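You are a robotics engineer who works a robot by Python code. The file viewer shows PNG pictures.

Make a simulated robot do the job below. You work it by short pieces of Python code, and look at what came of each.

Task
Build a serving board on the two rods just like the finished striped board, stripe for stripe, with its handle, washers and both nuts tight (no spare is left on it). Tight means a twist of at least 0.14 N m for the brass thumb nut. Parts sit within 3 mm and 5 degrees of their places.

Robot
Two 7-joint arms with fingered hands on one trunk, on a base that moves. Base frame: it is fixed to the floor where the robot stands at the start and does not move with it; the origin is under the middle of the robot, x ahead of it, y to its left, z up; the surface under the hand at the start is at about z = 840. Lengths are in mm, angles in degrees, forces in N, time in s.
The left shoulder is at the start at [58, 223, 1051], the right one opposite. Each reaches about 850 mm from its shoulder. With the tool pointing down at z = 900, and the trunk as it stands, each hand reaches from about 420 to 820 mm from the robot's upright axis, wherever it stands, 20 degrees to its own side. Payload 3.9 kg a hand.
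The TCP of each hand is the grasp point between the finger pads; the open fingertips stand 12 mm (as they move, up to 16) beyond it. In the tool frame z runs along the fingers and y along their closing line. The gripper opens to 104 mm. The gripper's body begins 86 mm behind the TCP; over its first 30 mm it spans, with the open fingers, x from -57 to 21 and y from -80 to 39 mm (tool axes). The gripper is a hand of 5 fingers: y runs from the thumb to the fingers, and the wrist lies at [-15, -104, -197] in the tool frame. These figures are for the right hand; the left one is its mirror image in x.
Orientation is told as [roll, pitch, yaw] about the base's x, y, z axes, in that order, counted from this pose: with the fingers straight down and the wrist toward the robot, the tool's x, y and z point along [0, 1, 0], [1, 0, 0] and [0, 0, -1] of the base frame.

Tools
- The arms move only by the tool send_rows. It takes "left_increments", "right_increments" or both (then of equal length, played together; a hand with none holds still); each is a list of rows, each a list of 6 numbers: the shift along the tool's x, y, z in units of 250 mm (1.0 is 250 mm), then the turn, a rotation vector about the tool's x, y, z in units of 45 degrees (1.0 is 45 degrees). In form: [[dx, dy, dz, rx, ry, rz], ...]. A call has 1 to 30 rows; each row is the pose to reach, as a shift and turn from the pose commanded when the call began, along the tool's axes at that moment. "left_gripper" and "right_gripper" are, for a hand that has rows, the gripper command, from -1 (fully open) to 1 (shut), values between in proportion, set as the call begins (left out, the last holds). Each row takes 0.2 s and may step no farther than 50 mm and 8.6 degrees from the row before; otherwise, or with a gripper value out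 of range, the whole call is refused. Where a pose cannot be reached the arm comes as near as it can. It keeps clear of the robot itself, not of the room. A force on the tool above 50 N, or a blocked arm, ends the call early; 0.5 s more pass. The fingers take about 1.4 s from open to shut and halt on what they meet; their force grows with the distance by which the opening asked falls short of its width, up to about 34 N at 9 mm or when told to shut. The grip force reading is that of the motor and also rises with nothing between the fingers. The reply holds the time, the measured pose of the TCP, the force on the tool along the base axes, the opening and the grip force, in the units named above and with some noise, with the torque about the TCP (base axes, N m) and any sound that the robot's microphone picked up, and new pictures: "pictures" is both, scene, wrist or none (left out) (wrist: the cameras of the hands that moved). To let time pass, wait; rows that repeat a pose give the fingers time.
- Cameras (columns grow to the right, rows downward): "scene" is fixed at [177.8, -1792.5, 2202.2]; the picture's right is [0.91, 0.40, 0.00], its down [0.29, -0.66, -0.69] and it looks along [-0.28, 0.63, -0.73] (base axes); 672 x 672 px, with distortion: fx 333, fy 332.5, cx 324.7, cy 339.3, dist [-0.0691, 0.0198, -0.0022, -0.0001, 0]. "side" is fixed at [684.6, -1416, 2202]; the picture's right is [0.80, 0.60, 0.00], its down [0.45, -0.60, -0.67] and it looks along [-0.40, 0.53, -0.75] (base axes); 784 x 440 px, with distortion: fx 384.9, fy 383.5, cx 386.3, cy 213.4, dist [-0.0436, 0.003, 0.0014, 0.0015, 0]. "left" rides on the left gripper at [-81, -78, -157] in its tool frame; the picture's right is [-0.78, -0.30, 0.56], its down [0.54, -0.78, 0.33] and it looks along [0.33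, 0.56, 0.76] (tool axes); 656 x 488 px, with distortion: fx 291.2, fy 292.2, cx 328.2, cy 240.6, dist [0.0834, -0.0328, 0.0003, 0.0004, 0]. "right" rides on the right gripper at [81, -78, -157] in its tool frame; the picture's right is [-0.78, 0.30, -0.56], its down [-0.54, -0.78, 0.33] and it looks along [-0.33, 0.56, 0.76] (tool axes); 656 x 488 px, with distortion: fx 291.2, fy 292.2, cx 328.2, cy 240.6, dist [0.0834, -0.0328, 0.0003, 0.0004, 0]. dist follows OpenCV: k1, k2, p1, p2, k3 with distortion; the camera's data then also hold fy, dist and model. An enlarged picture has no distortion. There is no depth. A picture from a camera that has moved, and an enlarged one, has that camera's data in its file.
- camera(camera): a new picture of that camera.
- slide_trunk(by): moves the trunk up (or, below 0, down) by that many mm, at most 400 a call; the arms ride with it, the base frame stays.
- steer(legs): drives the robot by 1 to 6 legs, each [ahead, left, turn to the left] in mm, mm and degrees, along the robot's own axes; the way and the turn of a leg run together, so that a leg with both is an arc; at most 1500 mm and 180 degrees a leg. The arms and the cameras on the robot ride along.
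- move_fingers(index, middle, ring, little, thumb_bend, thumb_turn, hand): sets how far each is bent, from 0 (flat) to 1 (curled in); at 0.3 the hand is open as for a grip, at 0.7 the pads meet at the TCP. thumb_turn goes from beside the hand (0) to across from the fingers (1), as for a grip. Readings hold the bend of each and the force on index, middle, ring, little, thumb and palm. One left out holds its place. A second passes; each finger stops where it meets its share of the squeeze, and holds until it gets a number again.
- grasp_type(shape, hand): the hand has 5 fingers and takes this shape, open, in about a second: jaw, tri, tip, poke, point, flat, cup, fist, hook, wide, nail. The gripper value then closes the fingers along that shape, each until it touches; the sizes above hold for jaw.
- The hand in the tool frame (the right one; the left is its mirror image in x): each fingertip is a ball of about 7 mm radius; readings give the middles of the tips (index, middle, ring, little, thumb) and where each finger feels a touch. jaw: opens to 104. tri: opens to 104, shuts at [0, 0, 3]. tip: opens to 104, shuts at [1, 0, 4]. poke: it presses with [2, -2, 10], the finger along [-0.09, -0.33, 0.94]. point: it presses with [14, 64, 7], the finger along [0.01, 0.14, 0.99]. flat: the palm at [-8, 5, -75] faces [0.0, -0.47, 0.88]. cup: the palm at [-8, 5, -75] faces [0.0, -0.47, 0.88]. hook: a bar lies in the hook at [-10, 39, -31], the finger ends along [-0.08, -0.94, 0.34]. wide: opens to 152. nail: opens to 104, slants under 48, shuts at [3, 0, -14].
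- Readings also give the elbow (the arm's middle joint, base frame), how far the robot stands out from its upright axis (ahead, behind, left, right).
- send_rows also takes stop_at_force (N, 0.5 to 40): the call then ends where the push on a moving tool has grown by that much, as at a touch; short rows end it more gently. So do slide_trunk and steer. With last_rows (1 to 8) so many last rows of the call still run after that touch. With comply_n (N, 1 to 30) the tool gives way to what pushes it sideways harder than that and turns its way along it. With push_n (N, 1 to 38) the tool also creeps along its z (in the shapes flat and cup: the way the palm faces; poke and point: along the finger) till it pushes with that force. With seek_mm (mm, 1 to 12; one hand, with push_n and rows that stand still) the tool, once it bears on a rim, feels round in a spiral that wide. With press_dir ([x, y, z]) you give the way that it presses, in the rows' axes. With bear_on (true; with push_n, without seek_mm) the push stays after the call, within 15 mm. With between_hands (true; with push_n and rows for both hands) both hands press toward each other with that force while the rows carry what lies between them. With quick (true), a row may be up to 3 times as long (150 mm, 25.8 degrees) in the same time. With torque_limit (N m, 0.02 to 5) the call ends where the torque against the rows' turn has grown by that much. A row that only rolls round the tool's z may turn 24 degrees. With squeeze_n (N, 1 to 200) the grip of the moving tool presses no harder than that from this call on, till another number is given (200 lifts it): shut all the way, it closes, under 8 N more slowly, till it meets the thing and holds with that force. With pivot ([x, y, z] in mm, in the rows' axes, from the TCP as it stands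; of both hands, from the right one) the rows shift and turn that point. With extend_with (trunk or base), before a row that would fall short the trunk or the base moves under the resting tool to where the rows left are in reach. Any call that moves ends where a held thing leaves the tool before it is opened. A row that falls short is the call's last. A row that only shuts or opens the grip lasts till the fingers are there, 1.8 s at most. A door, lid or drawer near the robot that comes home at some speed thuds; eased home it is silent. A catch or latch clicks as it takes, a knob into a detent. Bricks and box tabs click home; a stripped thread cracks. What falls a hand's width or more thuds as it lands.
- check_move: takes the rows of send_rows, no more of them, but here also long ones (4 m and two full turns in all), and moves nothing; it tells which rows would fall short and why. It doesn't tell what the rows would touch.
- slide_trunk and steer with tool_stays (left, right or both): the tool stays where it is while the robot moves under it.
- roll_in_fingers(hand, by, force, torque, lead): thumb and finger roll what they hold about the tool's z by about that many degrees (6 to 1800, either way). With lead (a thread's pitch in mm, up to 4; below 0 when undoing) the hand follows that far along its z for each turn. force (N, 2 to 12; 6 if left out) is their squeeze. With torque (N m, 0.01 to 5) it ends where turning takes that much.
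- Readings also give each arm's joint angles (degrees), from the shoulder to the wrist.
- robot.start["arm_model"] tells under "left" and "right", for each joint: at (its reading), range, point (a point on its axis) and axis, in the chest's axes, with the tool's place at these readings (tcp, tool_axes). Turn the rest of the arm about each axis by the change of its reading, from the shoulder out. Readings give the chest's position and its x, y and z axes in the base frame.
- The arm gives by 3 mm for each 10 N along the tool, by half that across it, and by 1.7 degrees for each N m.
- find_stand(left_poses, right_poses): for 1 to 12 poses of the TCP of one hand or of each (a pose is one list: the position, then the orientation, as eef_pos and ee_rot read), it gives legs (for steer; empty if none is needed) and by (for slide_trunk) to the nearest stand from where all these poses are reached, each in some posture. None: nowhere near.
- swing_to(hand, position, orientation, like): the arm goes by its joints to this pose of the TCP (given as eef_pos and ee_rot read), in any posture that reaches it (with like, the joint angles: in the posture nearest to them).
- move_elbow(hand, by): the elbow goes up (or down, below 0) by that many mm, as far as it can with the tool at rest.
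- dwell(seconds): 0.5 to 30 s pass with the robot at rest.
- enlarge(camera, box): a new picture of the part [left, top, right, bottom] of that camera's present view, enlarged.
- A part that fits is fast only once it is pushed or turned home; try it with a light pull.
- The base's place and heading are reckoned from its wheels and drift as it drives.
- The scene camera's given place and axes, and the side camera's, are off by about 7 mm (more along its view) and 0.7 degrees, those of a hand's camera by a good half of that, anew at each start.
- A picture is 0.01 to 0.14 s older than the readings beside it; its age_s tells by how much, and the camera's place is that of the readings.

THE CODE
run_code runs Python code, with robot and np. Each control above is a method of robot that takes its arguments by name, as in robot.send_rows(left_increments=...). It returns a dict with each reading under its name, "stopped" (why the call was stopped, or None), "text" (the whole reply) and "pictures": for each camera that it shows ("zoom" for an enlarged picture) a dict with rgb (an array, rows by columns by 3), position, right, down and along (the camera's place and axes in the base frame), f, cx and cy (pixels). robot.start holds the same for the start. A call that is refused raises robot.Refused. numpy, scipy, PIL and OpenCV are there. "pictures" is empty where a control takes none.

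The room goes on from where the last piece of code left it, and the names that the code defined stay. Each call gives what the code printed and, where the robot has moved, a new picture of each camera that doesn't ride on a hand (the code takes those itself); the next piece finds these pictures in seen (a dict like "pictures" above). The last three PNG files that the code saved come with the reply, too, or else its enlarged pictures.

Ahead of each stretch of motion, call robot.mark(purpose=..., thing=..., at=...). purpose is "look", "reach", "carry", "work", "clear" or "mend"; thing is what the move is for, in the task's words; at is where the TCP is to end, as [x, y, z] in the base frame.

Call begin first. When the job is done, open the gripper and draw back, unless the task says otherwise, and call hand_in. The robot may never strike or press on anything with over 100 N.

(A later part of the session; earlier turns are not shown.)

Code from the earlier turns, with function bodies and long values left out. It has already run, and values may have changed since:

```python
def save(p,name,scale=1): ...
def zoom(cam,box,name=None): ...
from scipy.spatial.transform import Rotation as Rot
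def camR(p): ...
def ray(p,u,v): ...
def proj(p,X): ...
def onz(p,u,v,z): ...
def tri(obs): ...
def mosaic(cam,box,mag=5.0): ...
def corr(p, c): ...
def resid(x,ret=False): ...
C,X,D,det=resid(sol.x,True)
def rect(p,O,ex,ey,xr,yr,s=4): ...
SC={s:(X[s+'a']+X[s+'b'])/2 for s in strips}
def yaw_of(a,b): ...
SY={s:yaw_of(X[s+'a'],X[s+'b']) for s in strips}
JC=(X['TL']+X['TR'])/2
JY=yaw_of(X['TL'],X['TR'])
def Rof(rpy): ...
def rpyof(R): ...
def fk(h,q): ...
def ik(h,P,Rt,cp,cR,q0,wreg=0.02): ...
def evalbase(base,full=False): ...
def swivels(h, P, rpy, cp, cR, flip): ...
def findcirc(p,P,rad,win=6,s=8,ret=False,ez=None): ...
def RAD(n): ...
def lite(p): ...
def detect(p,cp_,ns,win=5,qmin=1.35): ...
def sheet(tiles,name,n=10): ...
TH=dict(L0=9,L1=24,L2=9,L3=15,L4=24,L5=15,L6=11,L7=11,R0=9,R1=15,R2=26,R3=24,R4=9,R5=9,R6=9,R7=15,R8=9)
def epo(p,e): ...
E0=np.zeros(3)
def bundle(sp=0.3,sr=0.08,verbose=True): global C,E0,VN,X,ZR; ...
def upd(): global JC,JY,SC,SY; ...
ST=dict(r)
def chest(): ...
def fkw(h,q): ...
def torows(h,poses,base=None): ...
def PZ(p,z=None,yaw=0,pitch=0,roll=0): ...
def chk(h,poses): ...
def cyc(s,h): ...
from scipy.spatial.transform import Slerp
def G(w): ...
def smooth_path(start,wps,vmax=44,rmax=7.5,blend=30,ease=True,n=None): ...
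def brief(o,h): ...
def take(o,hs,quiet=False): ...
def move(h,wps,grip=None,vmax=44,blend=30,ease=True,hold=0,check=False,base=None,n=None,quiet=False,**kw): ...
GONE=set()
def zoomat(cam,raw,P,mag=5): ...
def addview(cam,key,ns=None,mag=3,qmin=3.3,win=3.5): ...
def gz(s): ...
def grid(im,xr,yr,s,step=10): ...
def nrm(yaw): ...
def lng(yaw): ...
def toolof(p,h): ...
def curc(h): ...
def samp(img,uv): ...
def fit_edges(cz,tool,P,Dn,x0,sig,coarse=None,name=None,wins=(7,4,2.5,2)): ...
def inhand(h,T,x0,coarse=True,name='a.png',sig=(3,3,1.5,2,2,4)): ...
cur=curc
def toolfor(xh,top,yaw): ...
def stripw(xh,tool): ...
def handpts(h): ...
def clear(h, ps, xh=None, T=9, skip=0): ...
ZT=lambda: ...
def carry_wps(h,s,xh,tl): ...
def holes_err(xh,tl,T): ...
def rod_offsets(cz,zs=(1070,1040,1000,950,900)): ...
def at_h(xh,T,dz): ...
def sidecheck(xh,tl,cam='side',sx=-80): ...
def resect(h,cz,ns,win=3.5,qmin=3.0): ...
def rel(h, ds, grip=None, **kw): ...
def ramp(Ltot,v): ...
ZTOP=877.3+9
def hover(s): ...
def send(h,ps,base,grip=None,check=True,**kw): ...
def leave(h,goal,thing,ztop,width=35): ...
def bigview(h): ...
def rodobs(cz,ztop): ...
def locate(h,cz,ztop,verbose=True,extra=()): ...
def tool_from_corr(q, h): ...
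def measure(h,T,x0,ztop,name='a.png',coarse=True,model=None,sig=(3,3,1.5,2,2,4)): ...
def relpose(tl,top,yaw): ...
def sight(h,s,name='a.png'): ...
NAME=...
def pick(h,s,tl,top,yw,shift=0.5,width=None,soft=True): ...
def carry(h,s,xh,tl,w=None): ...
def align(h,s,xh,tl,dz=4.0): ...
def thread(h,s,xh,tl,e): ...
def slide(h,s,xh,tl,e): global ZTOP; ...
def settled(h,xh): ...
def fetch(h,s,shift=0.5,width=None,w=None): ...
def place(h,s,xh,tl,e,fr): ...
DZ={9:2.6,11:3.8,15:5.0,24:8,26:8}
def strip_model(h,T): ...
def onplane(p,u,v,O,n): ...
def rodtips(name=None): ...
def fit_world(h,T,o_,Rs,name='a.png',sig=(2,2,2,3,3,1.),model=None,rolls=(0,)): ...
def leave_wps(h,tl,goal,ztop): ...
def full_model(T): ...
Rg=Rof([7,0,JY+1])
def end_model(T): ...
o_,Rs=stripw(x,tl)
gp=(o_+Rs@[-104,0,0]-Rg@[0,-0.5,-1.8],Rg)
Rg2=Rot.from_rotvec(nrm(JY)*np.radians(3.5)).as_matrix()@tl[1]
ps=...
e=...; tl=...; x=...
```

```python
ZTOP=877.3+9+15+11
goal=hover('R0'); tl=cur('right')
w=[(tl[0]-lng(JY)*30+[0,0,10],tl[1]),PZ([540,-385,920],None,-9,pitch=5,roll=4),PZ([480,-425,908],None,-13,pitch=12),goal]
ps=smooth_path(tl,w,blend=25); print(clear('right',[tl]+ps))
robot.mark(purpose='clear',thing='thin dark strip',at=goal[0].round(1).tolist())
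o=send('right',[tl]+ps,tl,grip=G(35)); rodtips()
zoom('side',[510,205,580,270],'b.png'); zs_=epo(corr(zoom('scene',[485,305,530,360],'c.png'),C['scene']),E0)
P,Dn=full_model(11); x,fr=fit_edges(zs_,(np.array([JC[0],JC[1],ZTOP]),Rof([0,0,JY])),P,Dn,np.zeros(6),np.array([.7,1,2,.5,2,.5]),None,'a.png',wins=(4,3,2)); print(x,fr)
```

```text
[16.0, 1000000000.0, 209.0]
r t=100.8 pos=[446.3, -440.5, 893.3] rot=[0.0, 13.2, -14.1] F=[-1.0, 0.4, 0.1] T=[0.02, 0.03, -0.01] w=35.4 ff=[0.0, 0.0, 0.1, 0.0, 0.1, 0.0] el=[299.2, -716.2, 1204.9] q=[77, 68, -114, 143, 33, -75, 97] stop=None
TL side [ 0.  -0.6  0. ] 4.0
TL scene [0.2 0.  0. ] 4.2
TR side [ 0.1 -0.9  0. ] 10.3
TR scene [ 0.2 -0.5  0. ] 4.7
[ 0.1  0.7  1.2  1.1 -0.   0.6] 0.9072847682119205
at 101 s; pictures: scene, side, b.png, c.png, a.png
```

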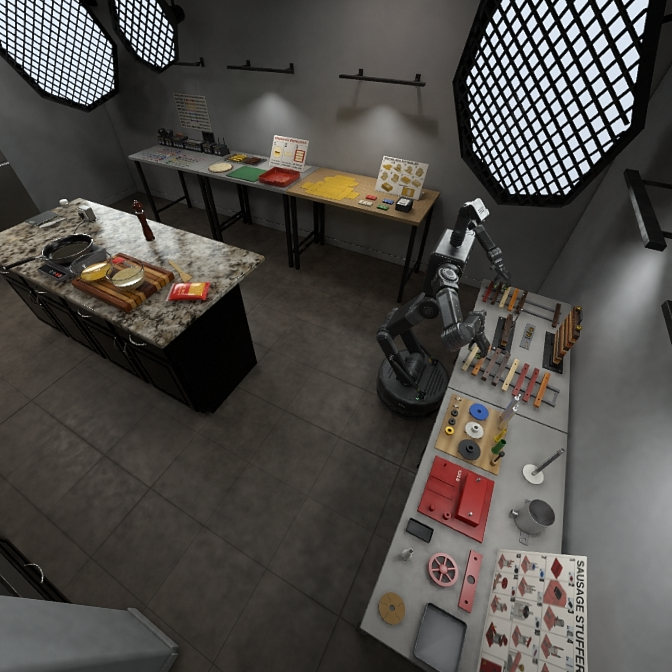

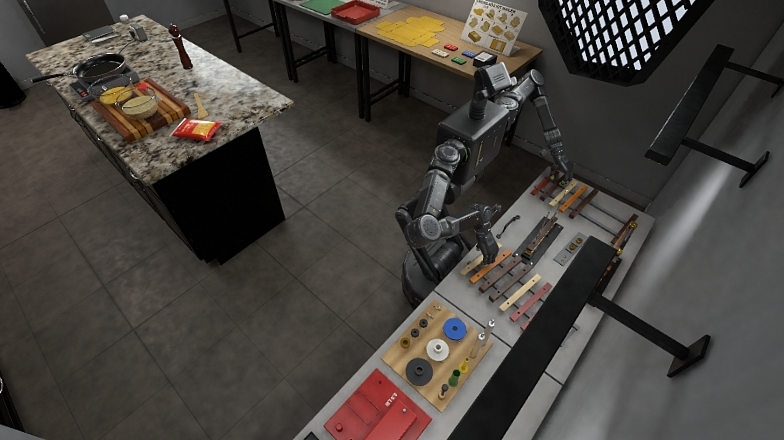

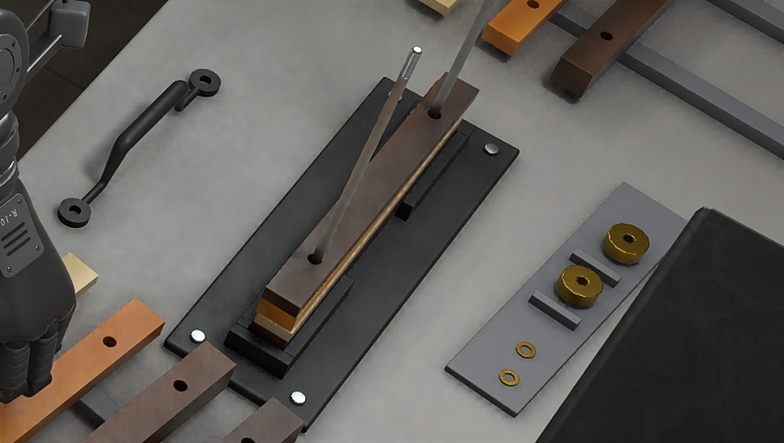

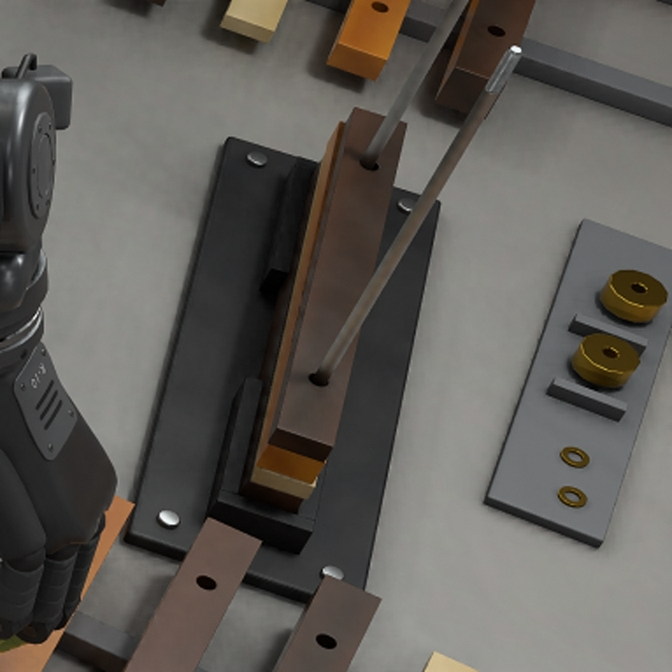

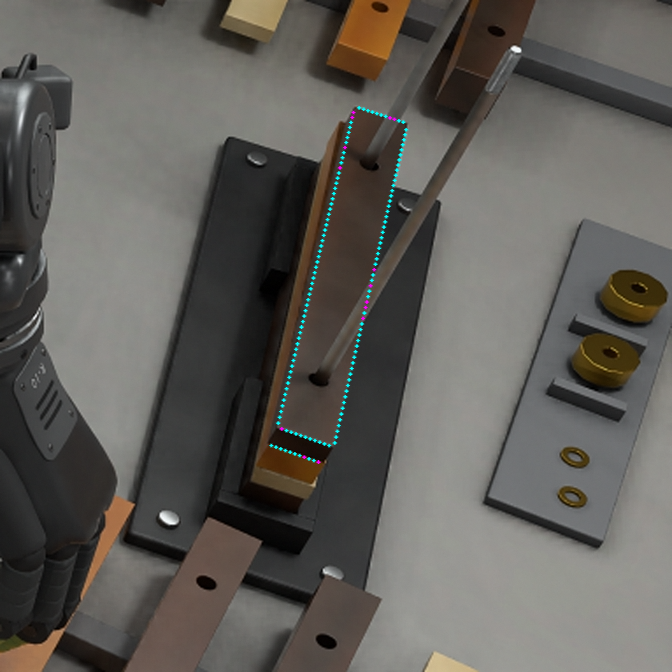

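```python
T0={k:X[k].copy() for k in('TL','TR')}; TB={('TL','side'):[-.1,.2],('TL','scene'):[.1,.6],('TR','side'):[0,-.1],('TR','scene'):[.2,.4]}
def update_rods():
    ds=[]
    for k in('TL','TR'):
        for cam in('side','scene'):
            raw=epo(corr(robot.camera(camera=cam)['pictures'][cam],C[cam]),E0); z=epo(corr(zoomat(cam,raw,T0[k],8),C[cam]),E0)
            Pn,qq,sc=findcirc(z,T0[k],2.1,6); d=(Pn-T0[k])[:2]-TB[k,cam]
            if qq>3.0 and np.abs(d).max()<4: ds.append((k,d))
    if len(ds)>=2:
        m=np.median([d for k,d in ds],axis=0)
        for k in T0:
            own=[d for kk,d in ds if kk==k and np.abs(d-m).max()<0.8]; X[k]=T0[k]+np.r_[np.mean([d[0] for d in own]) if own else m[0],m[1],0]
        upd()
    print('  rods',[(k,d.round(1).tolist()) for k,d in ds],JC.round(2).tolist(),round(JY,2))
def stack_clear(h,ps,xh=None,T=9):
    m=1e9
    for a,b in zip(ps[:-1],ps[1:]):
        for t in (.25,.5,.75,1):
            p,R=a[0]+(b[0]-a[0])*t,b[1]; Q=handpts(h)@R.T+p
            if xh is not None:
                o,Rs=stripw(xh,(p,R)); Q=np.vstack([Q,np.array([[x,y,T] for x in np.arange(-120,121,8) for y in(-12,0,12)])@Rs.T+o])
            L=Q-JC; m=min(m,np.linalg.norm(np.c_[(np.abs(L@nrm(JY))-13).clip(0),(np.abs(L@lng(JY))-121).clip(0),(Q[:,2]-ZTOP).clip(0)],axis=1).min())
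    return round(m)
def carry_wps(h,s,xh,tl):
    T=TH[s]; sg=1 if h=='left' else -1; o,Rs=stripw(xh,tl); y0=rpyof(Rs)[2]; far=(o-JC)@nrm(JY)
    w=[(tl[0]+[0,0,38],tl[1])]
    if s=='R0': w=[(tl[0]+[0,0,33],Rof([0,13,rpyof(tl[1])[2]])),PZ([515,-448,935],None,-11,pitch=8)]
    if s=='R1': w=[(tl[0]+[0,0,34],Rof([0,4,rpyof(tl[1])[2]])),PZ([545,-462,950],None,-11,pitch=4)]
    if s in('L0','L1'): w+=[PZ([585,150,960],None,-9)]
    side=JC+lng(JY)*sg*248+nrm(JY)*np.clip(far*0.35,5 if h=='left' else -10,70); side[2]=ZT()+T+32
    over=JC+lng(JY)*sg*25; over[2]=ZT()+T+28
    fin=JC.copy(); fin[2]=ZT()+T+13
    return w+[toolfor(xh,side,(y0+2*JY)/3),toolfor(xh,over,JY),toolfor(xh,fin,JY)]
def pick(h,s,tl,top,yw,shift=0.5,width=None,soft=False):
    g=top+nrm(yw)*shift; zg=top[2]-DZ[TH[s]]
    robot.mark(purpose='reach',thing=NAME[s]+' strip',at=[round(g[0],1),round(g[1],1),round(zg,1)])
    w=[PZ(g,zg+(20 if s!='R0' else 9),yw,pitch=0 if s!='R0' else 2),PZ(g,zg,yw)]
    o=send(h,smooth_path(tl,w,vmax=14,blend=3),tl,grip=G(width) if width else None)
    assert not o['stopped'] and np.abs(o[h+'_wrist_force']).max()<4
    # how deep the fingers really are; the rest is made up while they close
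    t2=cur(h); x0=relpose(t2,top,yw); z=mosaic(h,[110,150,460,420] if h=='right' else [196,150,546,420],2.7); P,Dn=strip_model(h,TH[s])
    x,fr=fit_edges(corr(z,C[h]),t2,P,Dn,x0,np.array([2,2,1.5,.2,.2,2]),(np.arange(-2,2.1,1),np.arange(-3,3.1,.75),np.arange(-1,1.1,.5)),None)
    dz=float(np.clip(x[2]+DZ[TH[s]],-2.5,2.5)) if fr>0.7 else 0; dx=float(np.clip(x[0],-2,2)) if fr>0.7 else 0
    print('  before closing',x.round(1).tolist(),round(fr,2))
    o=take(robot.send_rows(**{h+'_increments':[[dx/250,0,dz/250,0,0,0]]*(4 if abs(dz)+abs(dx)>0 else 1),h+'_gripper':1},squeeze_n=18),[h]); print('  tips',ST[h+'_fingertips'])
    sg=1 if h=='right' else -1
    xh,tl,cz=inhand(h,TH[s],np.array([0,-1,-DZ[TH[s]],0,0,2.5*sg]),name='b.png'); return xh,tl
def carry(h,s,xh,tl,w=None):
    w=w or carry_wps(h,s,xh,tl); ps=smooth_path(tl,w,blend=45); c=clear(h,[tl]+ps,xh,TH[s]); c2=stack_clear(h,[tl]+ps,xh,TH[s]); print('rows',len(ps),'clear',c,c2); assert c[0]>8 and c[1]>8 and c[2]>15 and c2>12
    robot.mark(purpose='carry',thing=NAME[s]+' strip',at=w[-1][0].round(1).tolist())
    o=send(h,ps+[ps[-1]],tl); GONE.add(s)
    xh,tl,q,fr=measure(h,TH[s],xh,ZTOP); e,rp_=holes_err(xh,tl,TH[s]); print('  holes',e.round(2).tolist(),rp_.round(2).tolist()); return xh,tl,e,fr
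def slide(h,s,xh,tl,e):
    global ZTOP
    T=TH[s]; z0=e[:,2].mean(); Ld=JC[2]+z0-ZTOP
    zs=list(np.linspace(0,Ld-5,max(1,int(np.ceil((Ld-5)/20)))+1)[1:])+[Ld-3,Ld-1,Ld+1,Ld+3]
    o=send(h,[at_h(xh,T,z0-z) for z in zs],tl,stop_at_force=4)
    x2,tl,cz=inhand(h,T,xh,False,'b.png'); e,rp_=holes_err(x2,tl,T); gap=e[:,2]+JC[2]-ZTOP; print('  gap',gap.round(1))
    assert np.abs(gap).max()<4, 'not down'
    ZTOP+=T
update_rods()
h,s='right','R0'; st=fetch(h,s)
```

```text
rods [('TL', [0.1, -0.8]), ('TR', [0.1, -0.8]), ('TR', [0.0, -0.9])] [602.2, -195.01, 1109.6] -4.89
  strip seen off by [2.05, -0.59, -1.07] -0.01 inliers 0.88
r t=102.1 pos=[448.8, -439.1, 865.4] rot=[-0.3, -1.3, -14.2] F=[-3.4, -0.5, 13.2] T=[-0.26, -0.43, -0.05] w=35.5 ff=[0.1, 13.6, 0.1, 0.1, 0.0, 0.0] el=[308.1, -707.0, 1172.0] q=[68, 64, -121, 143, 3, -81, 109] stop=None
Traceback (most recent call last):
  File "code63", line 63, in <module>
    h,s='right','R0'; st=fetch(h,s)
                         ~~~~~^^^^^
  File "code42", line 6, in fetch
    xh,tl=pick(h,s,tl,top,yw,shift,width,soft=False)
          ~~~~^^^^^^^^^^^^^^^^^^^^^^^^^^^^^^^^^^^^^^
  File "code63", line 40, in pick
    assert not o['stopped'] and np.abs(o[h+'_wrist_force']).max()<4
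           ^^^^^^^^^^^^^^^^^^^^^^^^^^^^^^^^^^^^^^^^^^^^^^^^^^^^^^^^
AssertionError
at 102 s; pictures: scene, side, a.png
```

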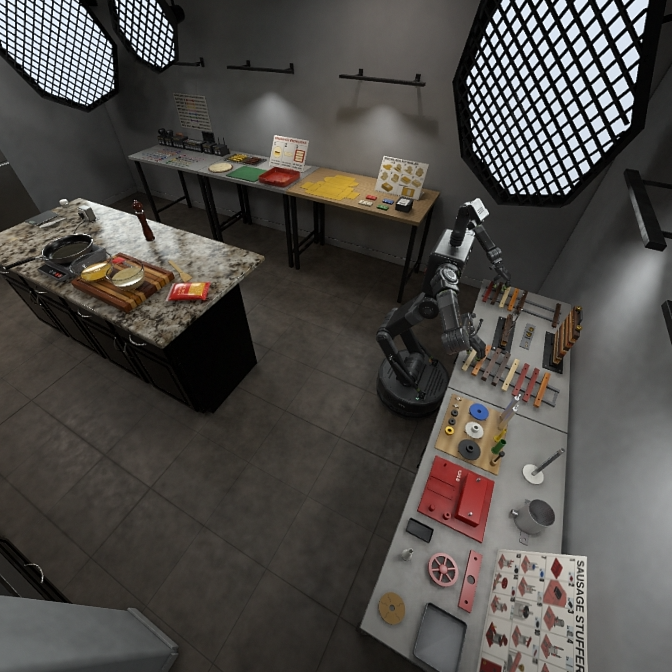

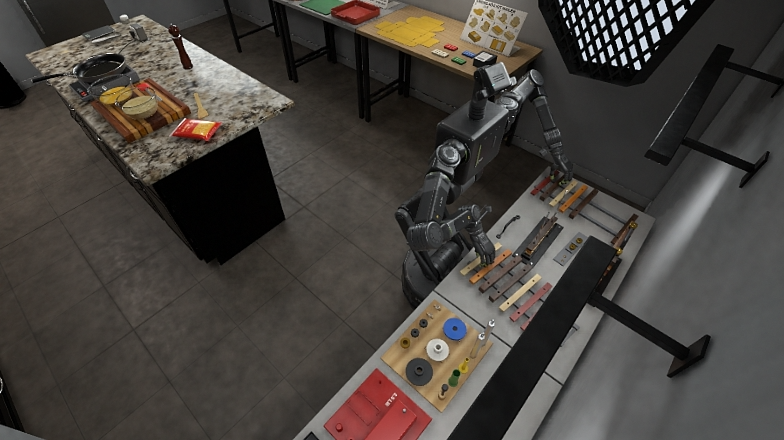

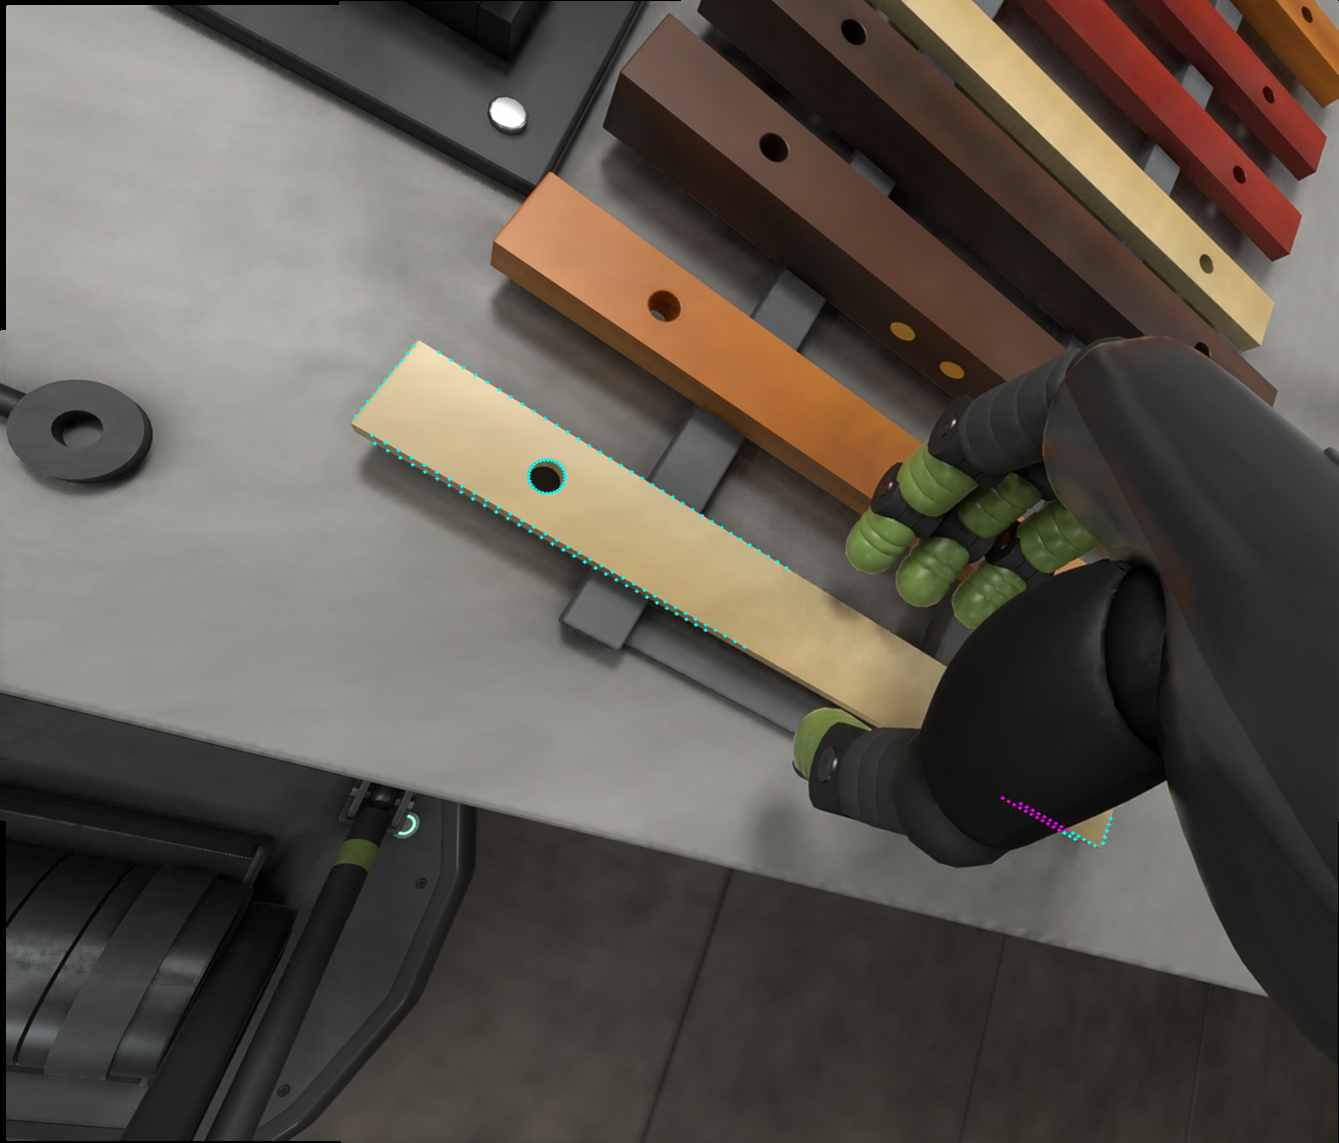

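```python
print(ST['right_touch'],ST['right_fingertips'])
t2=cur(h); x0=relpose(t2,SC[s],SY[s]); z,cz=bigview(h); P,Dn=strip_model(h,9)
x,fr=fit_edges(cz,t2,P,Dn,x0,np.array([2,2,1.5,.4,.4,2]),(np.arange(-2,2.1,1),np.arange(-4,4.1,.75),np.arange(-1,1.1,.5)),'a.png'); print(x,fr)
x0=relpose(t2,SC['R1'],SY['R1']); P,Dn=strip_model(h,15)
x1,fr=fit_edges(cz,t2,P,Dn,x0,np.array([2,2,1.5,.4,.4,2]),(np.arange(-2,2.1,1),np.arange(-4,4.1,.75),np.arange(-2,2.1,.5)),None); print(x1,fr,x0)
zoom('side',[470,240,520,290],'b.png');
```

```text
[None, [-10.7, 37.3, -0.2], None, None, None] [[5.7, 23.5, 4.2], [-10.8, 21.3, 3.1], [-27.0, 25.7, 0.6], [-43.2, 27.3, -12.7], [0.1, -26.2, 3.0]]
[-1.2 -2.4  3.6  0.9  0.2 -0.1] 1.0
[-1.1 50.2 -1.2  0.8  0.4 -0.3] 0.861271676300578 [-2.  47.7 -0.6  1.4  0.3 -0. ]
at 102 s; pictures: a.png, b.png
```

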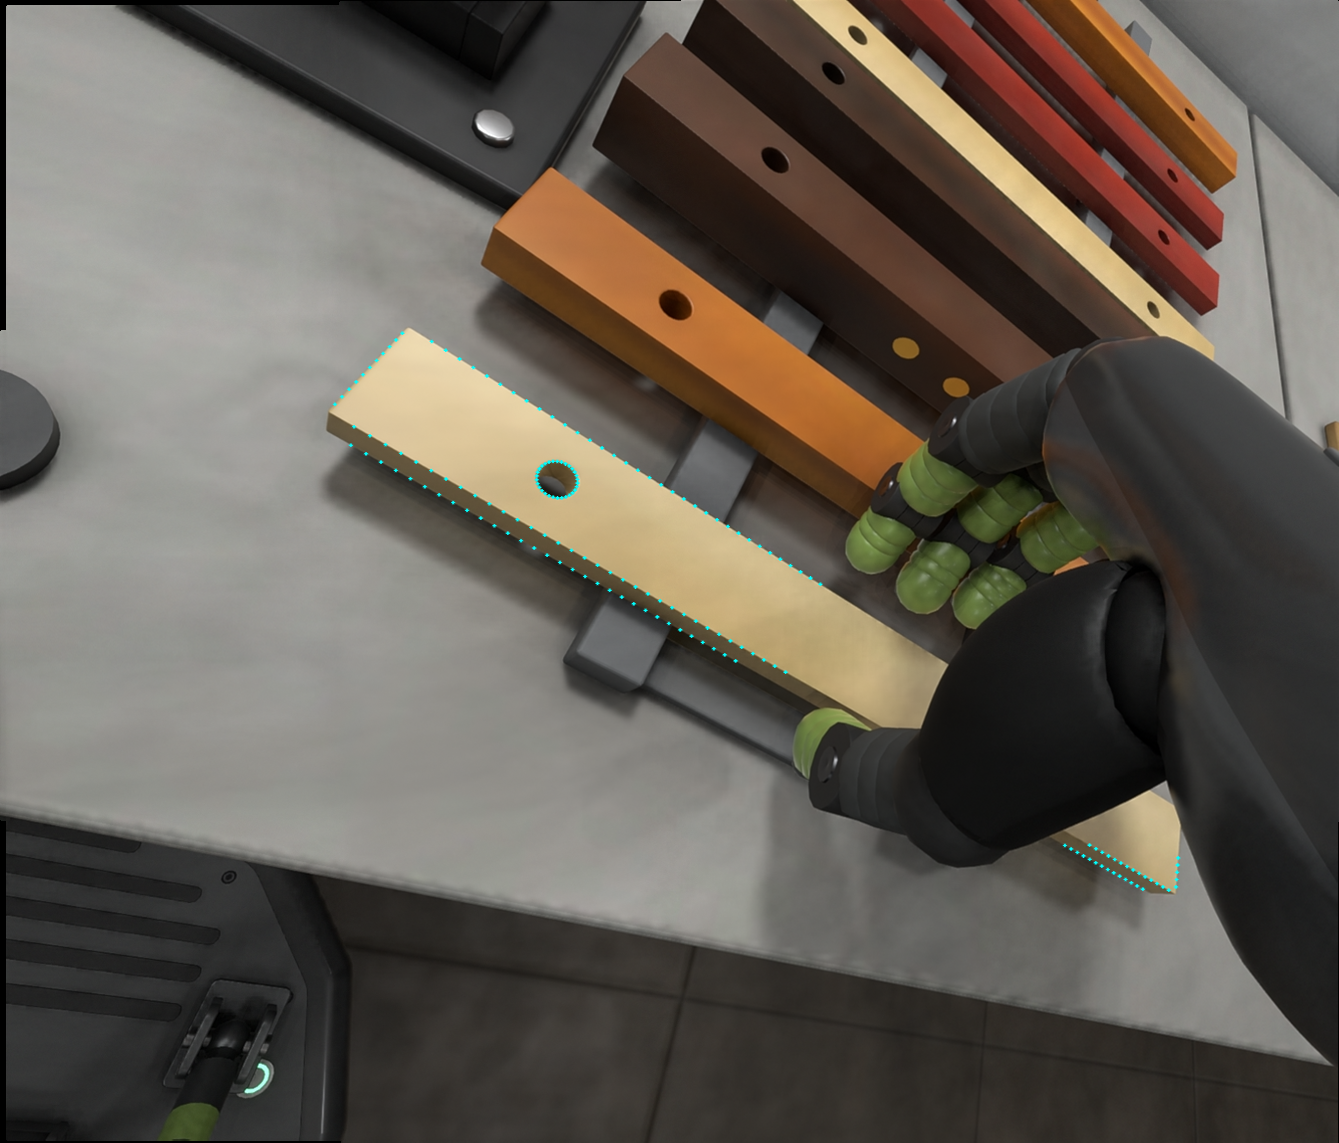

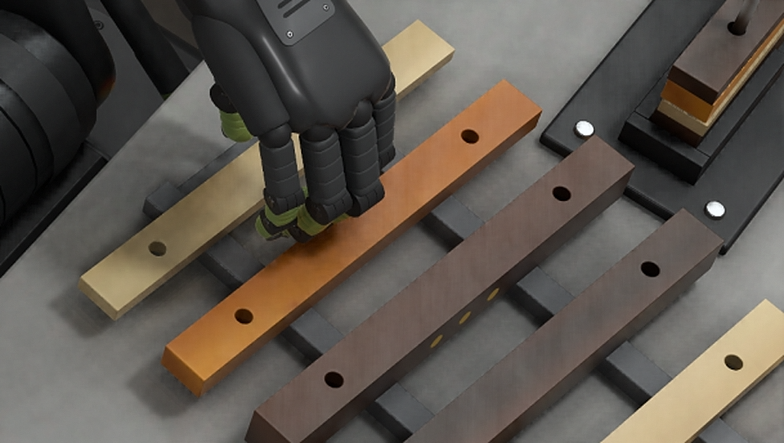

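```python
n_=nrm(SY[s]); ds=[-4*n_+[0,0,3.5],-8*n_+[0,0,3],-8*n_+[0,0,1.5],-8*n_+[0,0,0.5]]
Rt=Rof(ST['right_ee_rot']); rows=[list(map(float,np.r_[Rt.T@d/250,0,0,0])) for d in ds]
t=robot.check_move(right_increments=rows)['text']; print(t, ST['trunk travel left (down, up)'])
if t.startswith('every'):
    robot.mark(purpose='mend',thing='cream strip',at=[440,-438,861.5])
    o=rel('right',ds,grip=G(27))
    t2=cur(h); z,cz=bigview(h); P,Dn=strip_model(h,9)
    x,fr=fit_edges(cz,t2,P,Dn,np.array([0,1.5,-2,0,0,0]),np.array([2,2,2,.6,.6,3]),(np.arange(-2,2.1,1),np.arange(-4,4.1,.75),np.arange(-5,5.1,.5)),'a.png'); print(x,fr,ST['right_fingertips'])
```

```text
every row is in reach
right fingertips at the last pose, as now bent (base frame): [[465.0, -438.0, 858.0], [459.0, -454.0, 859.0], [458.0, -470.0, 862.0], [456.0, -486.0, 874.0], [415.0, -432.0, 859.0]] [-358.0, 34.0]
r t=103.5 pos=[443.0, -438.5, 866.9] rot=[0.0, -1.0, -14.0] F=[2.3, -0.4, 11.9] T=[-0.05, -0.14, 0.01] w=25.8 ff=[9.7, 2.0, 1.6, 0.1, 0.0, 0.0] el=[307.0, -709.8, 1171.5] q=[67, 65, -121, 144, 2, -82, 109] stop=None
[-1.   4.1  4.7  0.9 -0.1  0.3] 1.0 [[5.3, 14.6, 2.0], [-11.9, 18.8, 3.3], [-27.3, 16.6, 0.7], [-41.5, 16.9, -12.4], [1.0, -16.0, 0.7]]
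at 103 s; pictures: scene, side, a.png
```

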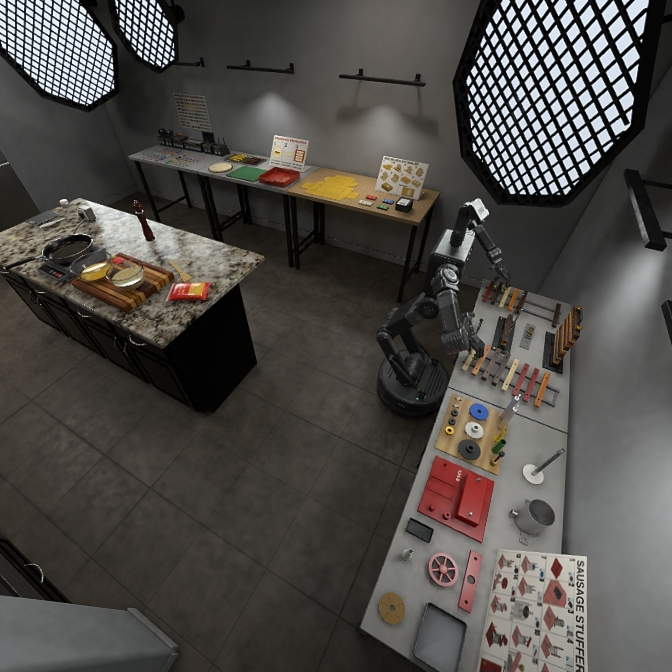

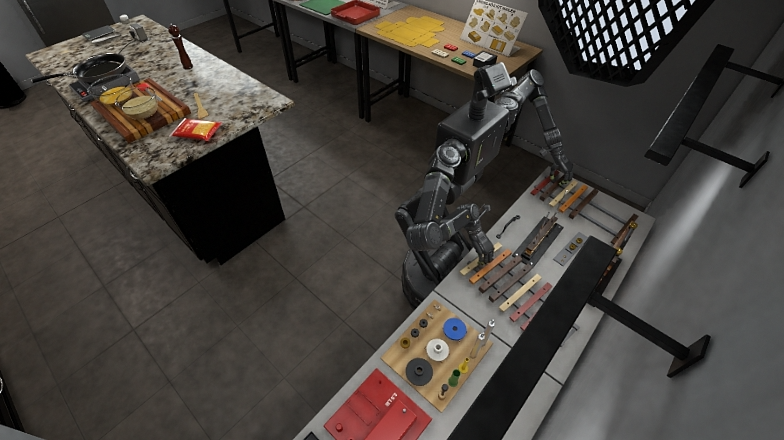

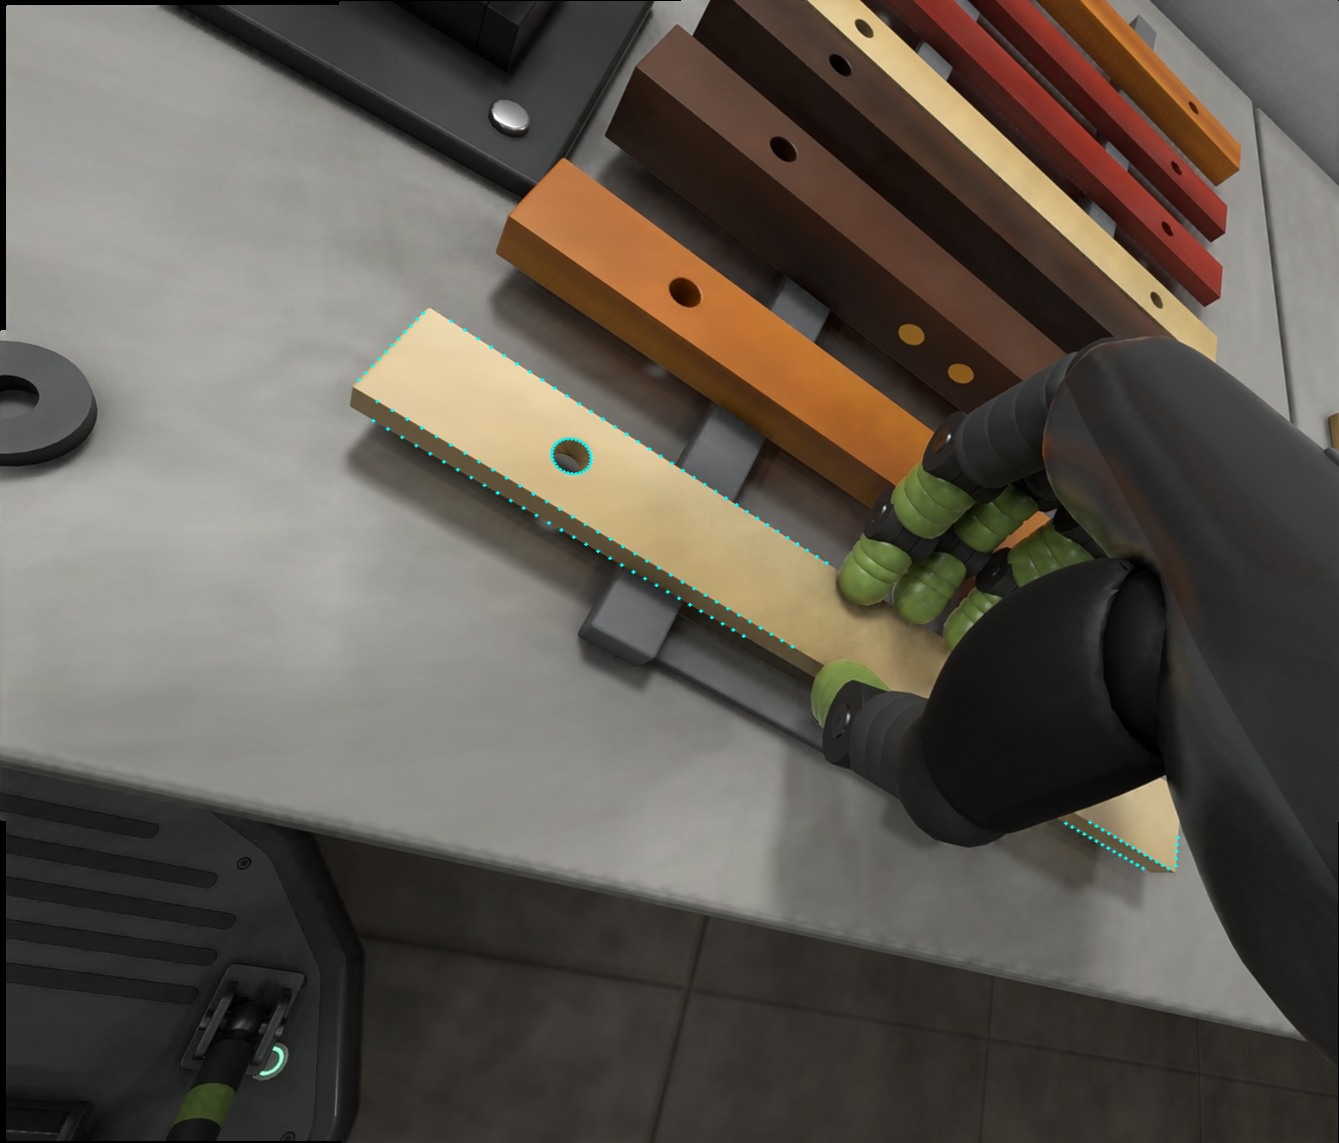

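```python
robot.mark(purpose='mend',thing='cream strip',at=[442,-438,867])
o=rel('right',[[0,0,8],[0,0,8],[0,0,4.5]],grip=G(35))
def seeR0():
    t2=cur(h); z,cz=bigview(h); P,Dn=strip_model(h,9); best=None
    for zz,yy in((4,5),(0,4),(-2.5,1)):
        x,fr=fit_edges(cz,t2,P,Dn,np.array([-1,yy,zz,0,0,0]),np.array([2,2,3,.8,.8,3]),(np.arange(-2,2.1,1),np.arange(-4,4.1,.75),np.arange(-5,5.1,.5)),None)
        if best is None or fr>best[1]: best=(x,fr)
    save(z,'a.png'); print(best,ST['right_fingertips']); return best[0],t2
x,t2=seeR0()
```

```text
r t=104.8 pos=[443.0, -437.7, 862.9] rot=[-0.3, 0.0, -14.0] F=[0.2, 0.1, -0.1] T=[0.01, 0.02, -0.01] w=35.6 ff=[0.0, 0.1, 0.0, 0.0, 0.0, 0.0] el=[307.3, -707.0, 1169.8] q=[67, 65, -121, 144, 3, -81, 109] stop=None
(array([ 1. ,  2.4, -0.2, -0.4,  0. ,  5.6]), np.float64(1.0)) [[5.8, 24.0, 4.3], [-10.9, 25.0, 3.9], [-26.9, 25.4, 0.4], [-42.5, 27.4, -11.5], [0.0, -26.4, 3.1]]
at 105 s; pictures: scene, side, a.png
```

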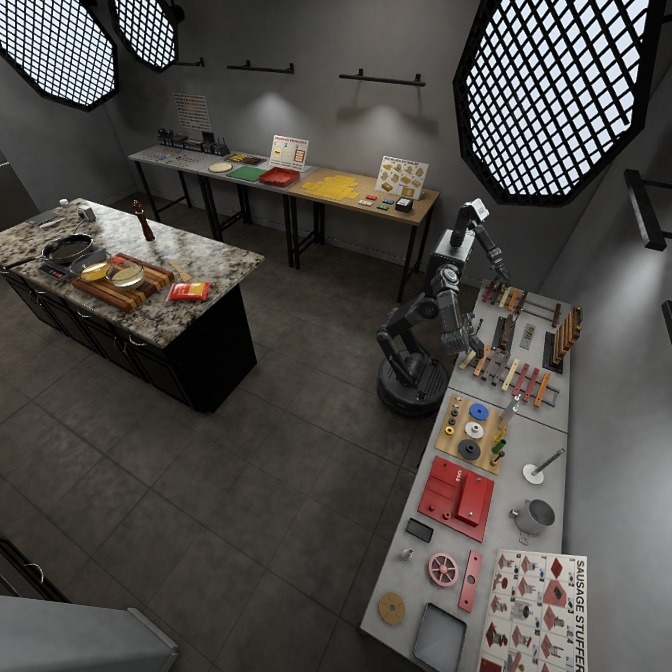

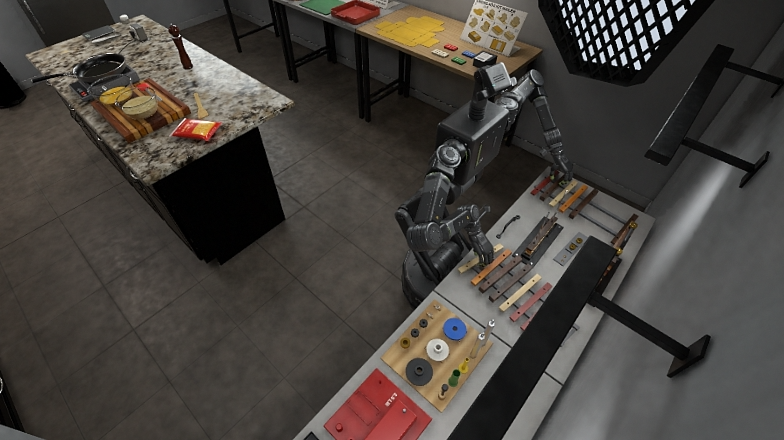

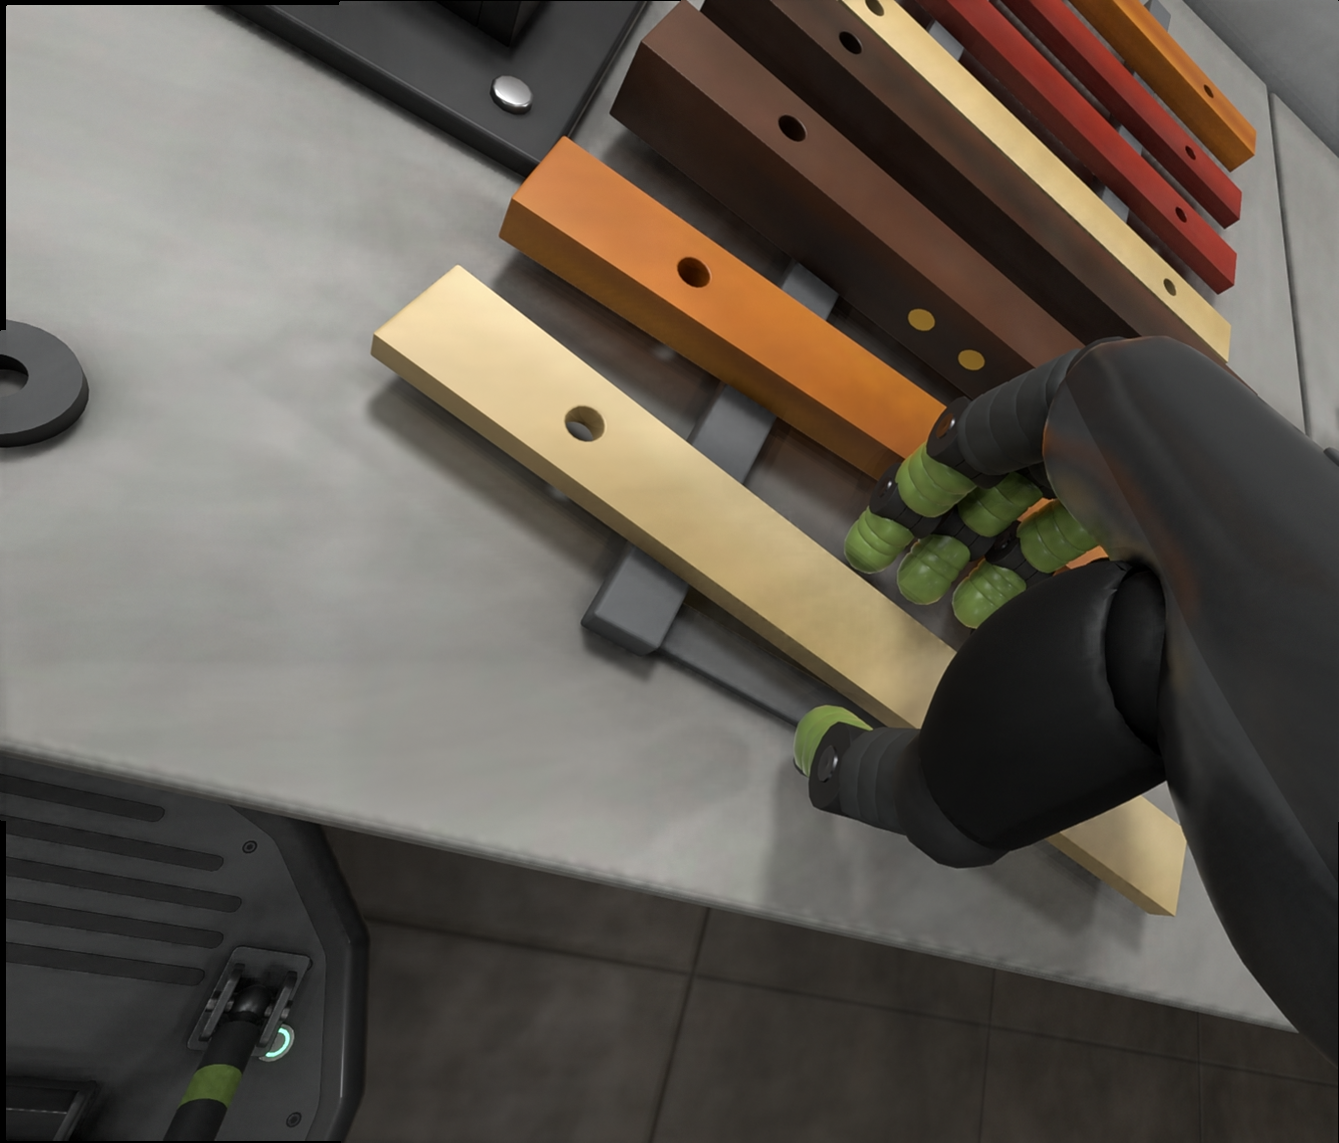

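```python
robot.mark(purpose='reach',thing='cream strip',at=[441.5,-437,860.5])
o=take(robot.send_rows(right_increments=[[0.5/250,-1.5/250,2.3/250,0,0,0]]*2),['right'])
o=take(robot.send_rows(right_increments=[[0]*6],right_gripper=1,squeeze_n=18),['right']); print(ST['right_fingertips'])
xh,tl,cz=inhand(h,9,np.array([0,-1,-2.5,0,0,3.5]),name='b.png'); assert -4.5<xh[2]<-1.2
st=carry(h,s,settled(h,xh),tl)
```

```text
r t=105.5 pos=[440.3, -437.5, 861.1] rot=[-0.3, 0.0, -14.0] F=[0.3, 0.4, -0.3] T=[-0.01, 0.02, -0.03] w=35.6 ff=[0.1, 0.0, 0.1, 0.0, 0.0, 0.0] el=[306.4, -709.6, 1171.8] q=[66, 64, -121, 144, 2, -81, 110] stop=None
r t=106.9 pos=[439.9, -437.8, 861.1] rot=[-0.3, 0.0, -14.0] F=[-0.3, 0.2, 1.1] T=[0.0, -0.03, -0.01] w=17.6 ff=[8.8, 2.2, 2.7, 0.0, 14.0, 0.0] el=[306.8, -705.9, 1170.3] q=[66, 64, -121, 144, 2, -81, 110] stop=None
[[5.9, 14.0, 4.0], [-11.3, 13.5, 4.2], [-27.1, 11.2, 0.9], [-42.5, 10.4, -10.9], [-0.3, -20.5, 2.7]]
inhand right [-0.1 -2.1 -2.4 -0.3  0.1  5.9] inliers 1.0
rows 16 clear [23.0, 10.0, 212.0] 44
right hand would fall short: row 1 (row 1: joint 4 at its end (1 is at the shoulder); short by 5.0 mm and 1.0 degrees; another posture of the arm reaches the last pose; with extend_with the robot looks for a place from which the rows are in reach)
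right fingertips at the last pose, as now bent (base frame): [[618.0, -188.0, 1126.0], [616.0, -205.0, 1126.0], [614.0, -222.0, 1128.0], [612.0, -237.0, 1141.0], [584.0, -193.0, 1126.0]]
Traceback (most recent call last):
  File "code67", line 6, in <module>
    st=carry(h,s,settled(h,xh),tl)
  File "code63", line 52, in carry
    o=send(h,ps+[ps[-1]],tl); GONE.add(s)
  File "code38", line 23, in send
    if not t.startswith('every row'): print(t); raise Exception('out of reach')
                                                ^^^^^^^^^^^^^^^^^^^^^^^^^^^^^^^
Exception: out of reach
at 107 s; pictures: scene, side, b.png
```

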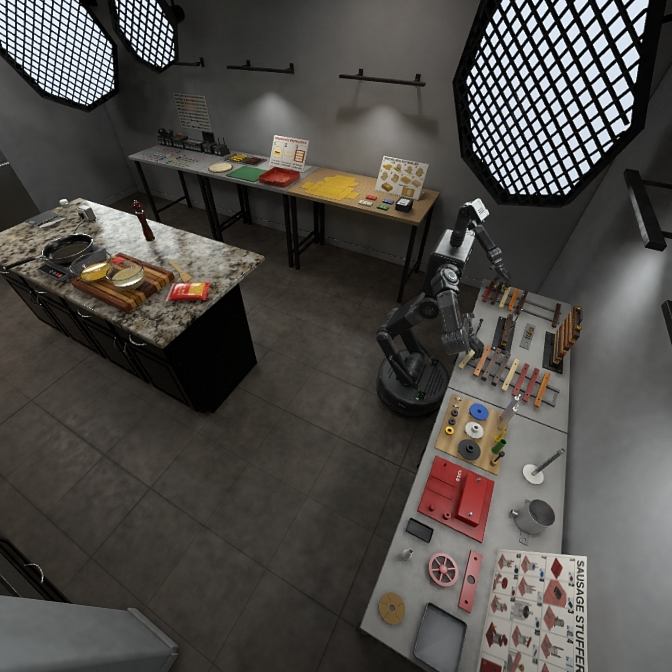

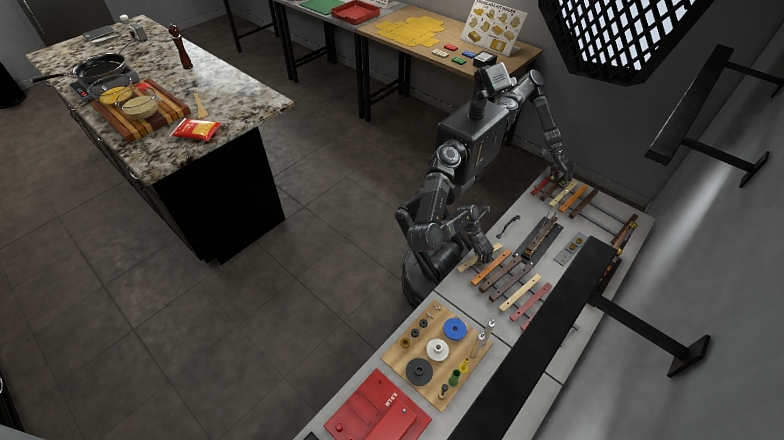

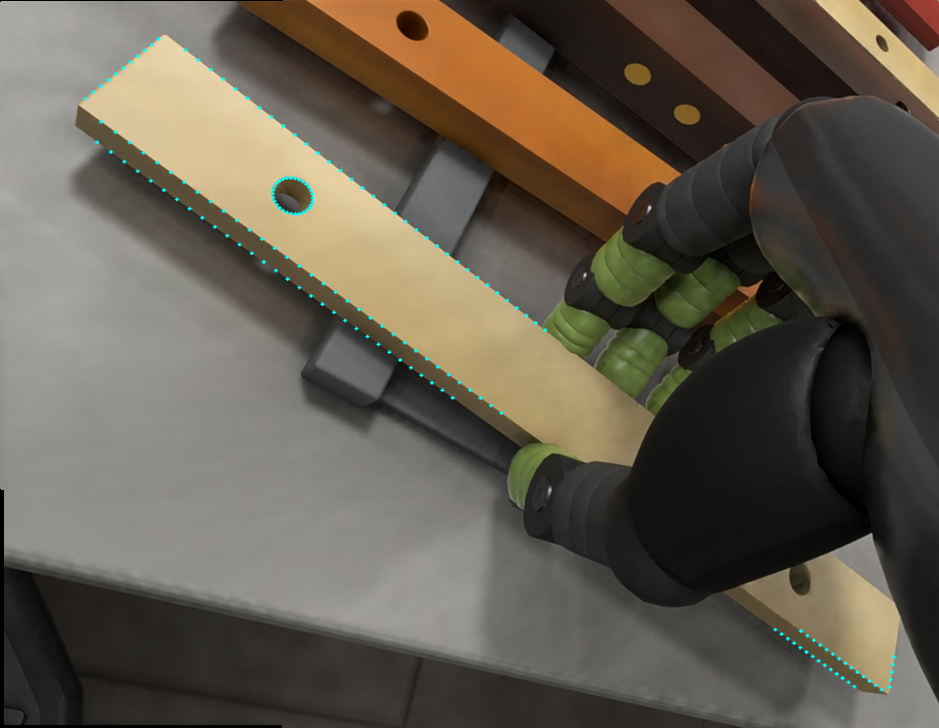

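```python
xs=settled(h,xh); xs[5]=3.5; xs[1]=-1.5
w=carry_wps(h,s,xs,tl); y0=rpyof(tl[1])[2]
w=[(tl[0]+[1.5,3,12],Rof([0,7.5,y0])),(tl[0]+[6,6,36],Rof([0,17,y0]))]+w[1:]
st=carry(h,s,xs,tl,w)
```

```text
rows 17 clear [25.0, 10.0, 210.0] 39
r t=111.6 pos=[604.5, -195.1, 1130.6] rot=[1.0, -0.3, -1.4] F=[-0.9, 0.2, -0.6] T=[-0.04, 0.0, 0.0] w=14.4 ff=[10.7, 3.2, 4.6, 0.1, 18.2, 0.1] el=[485.2, -515.4, 1347.0] q=[109, 18, -93, 115, 69, -87, 96] stop=None
  locate shift [-0.93, -0.71, 1.37] rot [0.0, -0.15, 0.07] circles 10 / 11 rod {'TL': (16, 16), 'TR': (13, 13)}
  inhand [-1.04, -1.49, -2.03, 0.37, -0.4, 5.73] inliers 0.98
  holes [[1.92, -1.99, 15.57], [-4.28, -2.02, 13.59]] [0.7, 0.15, -7.11]
at 112 s; pictures: scene, side, a.png
```

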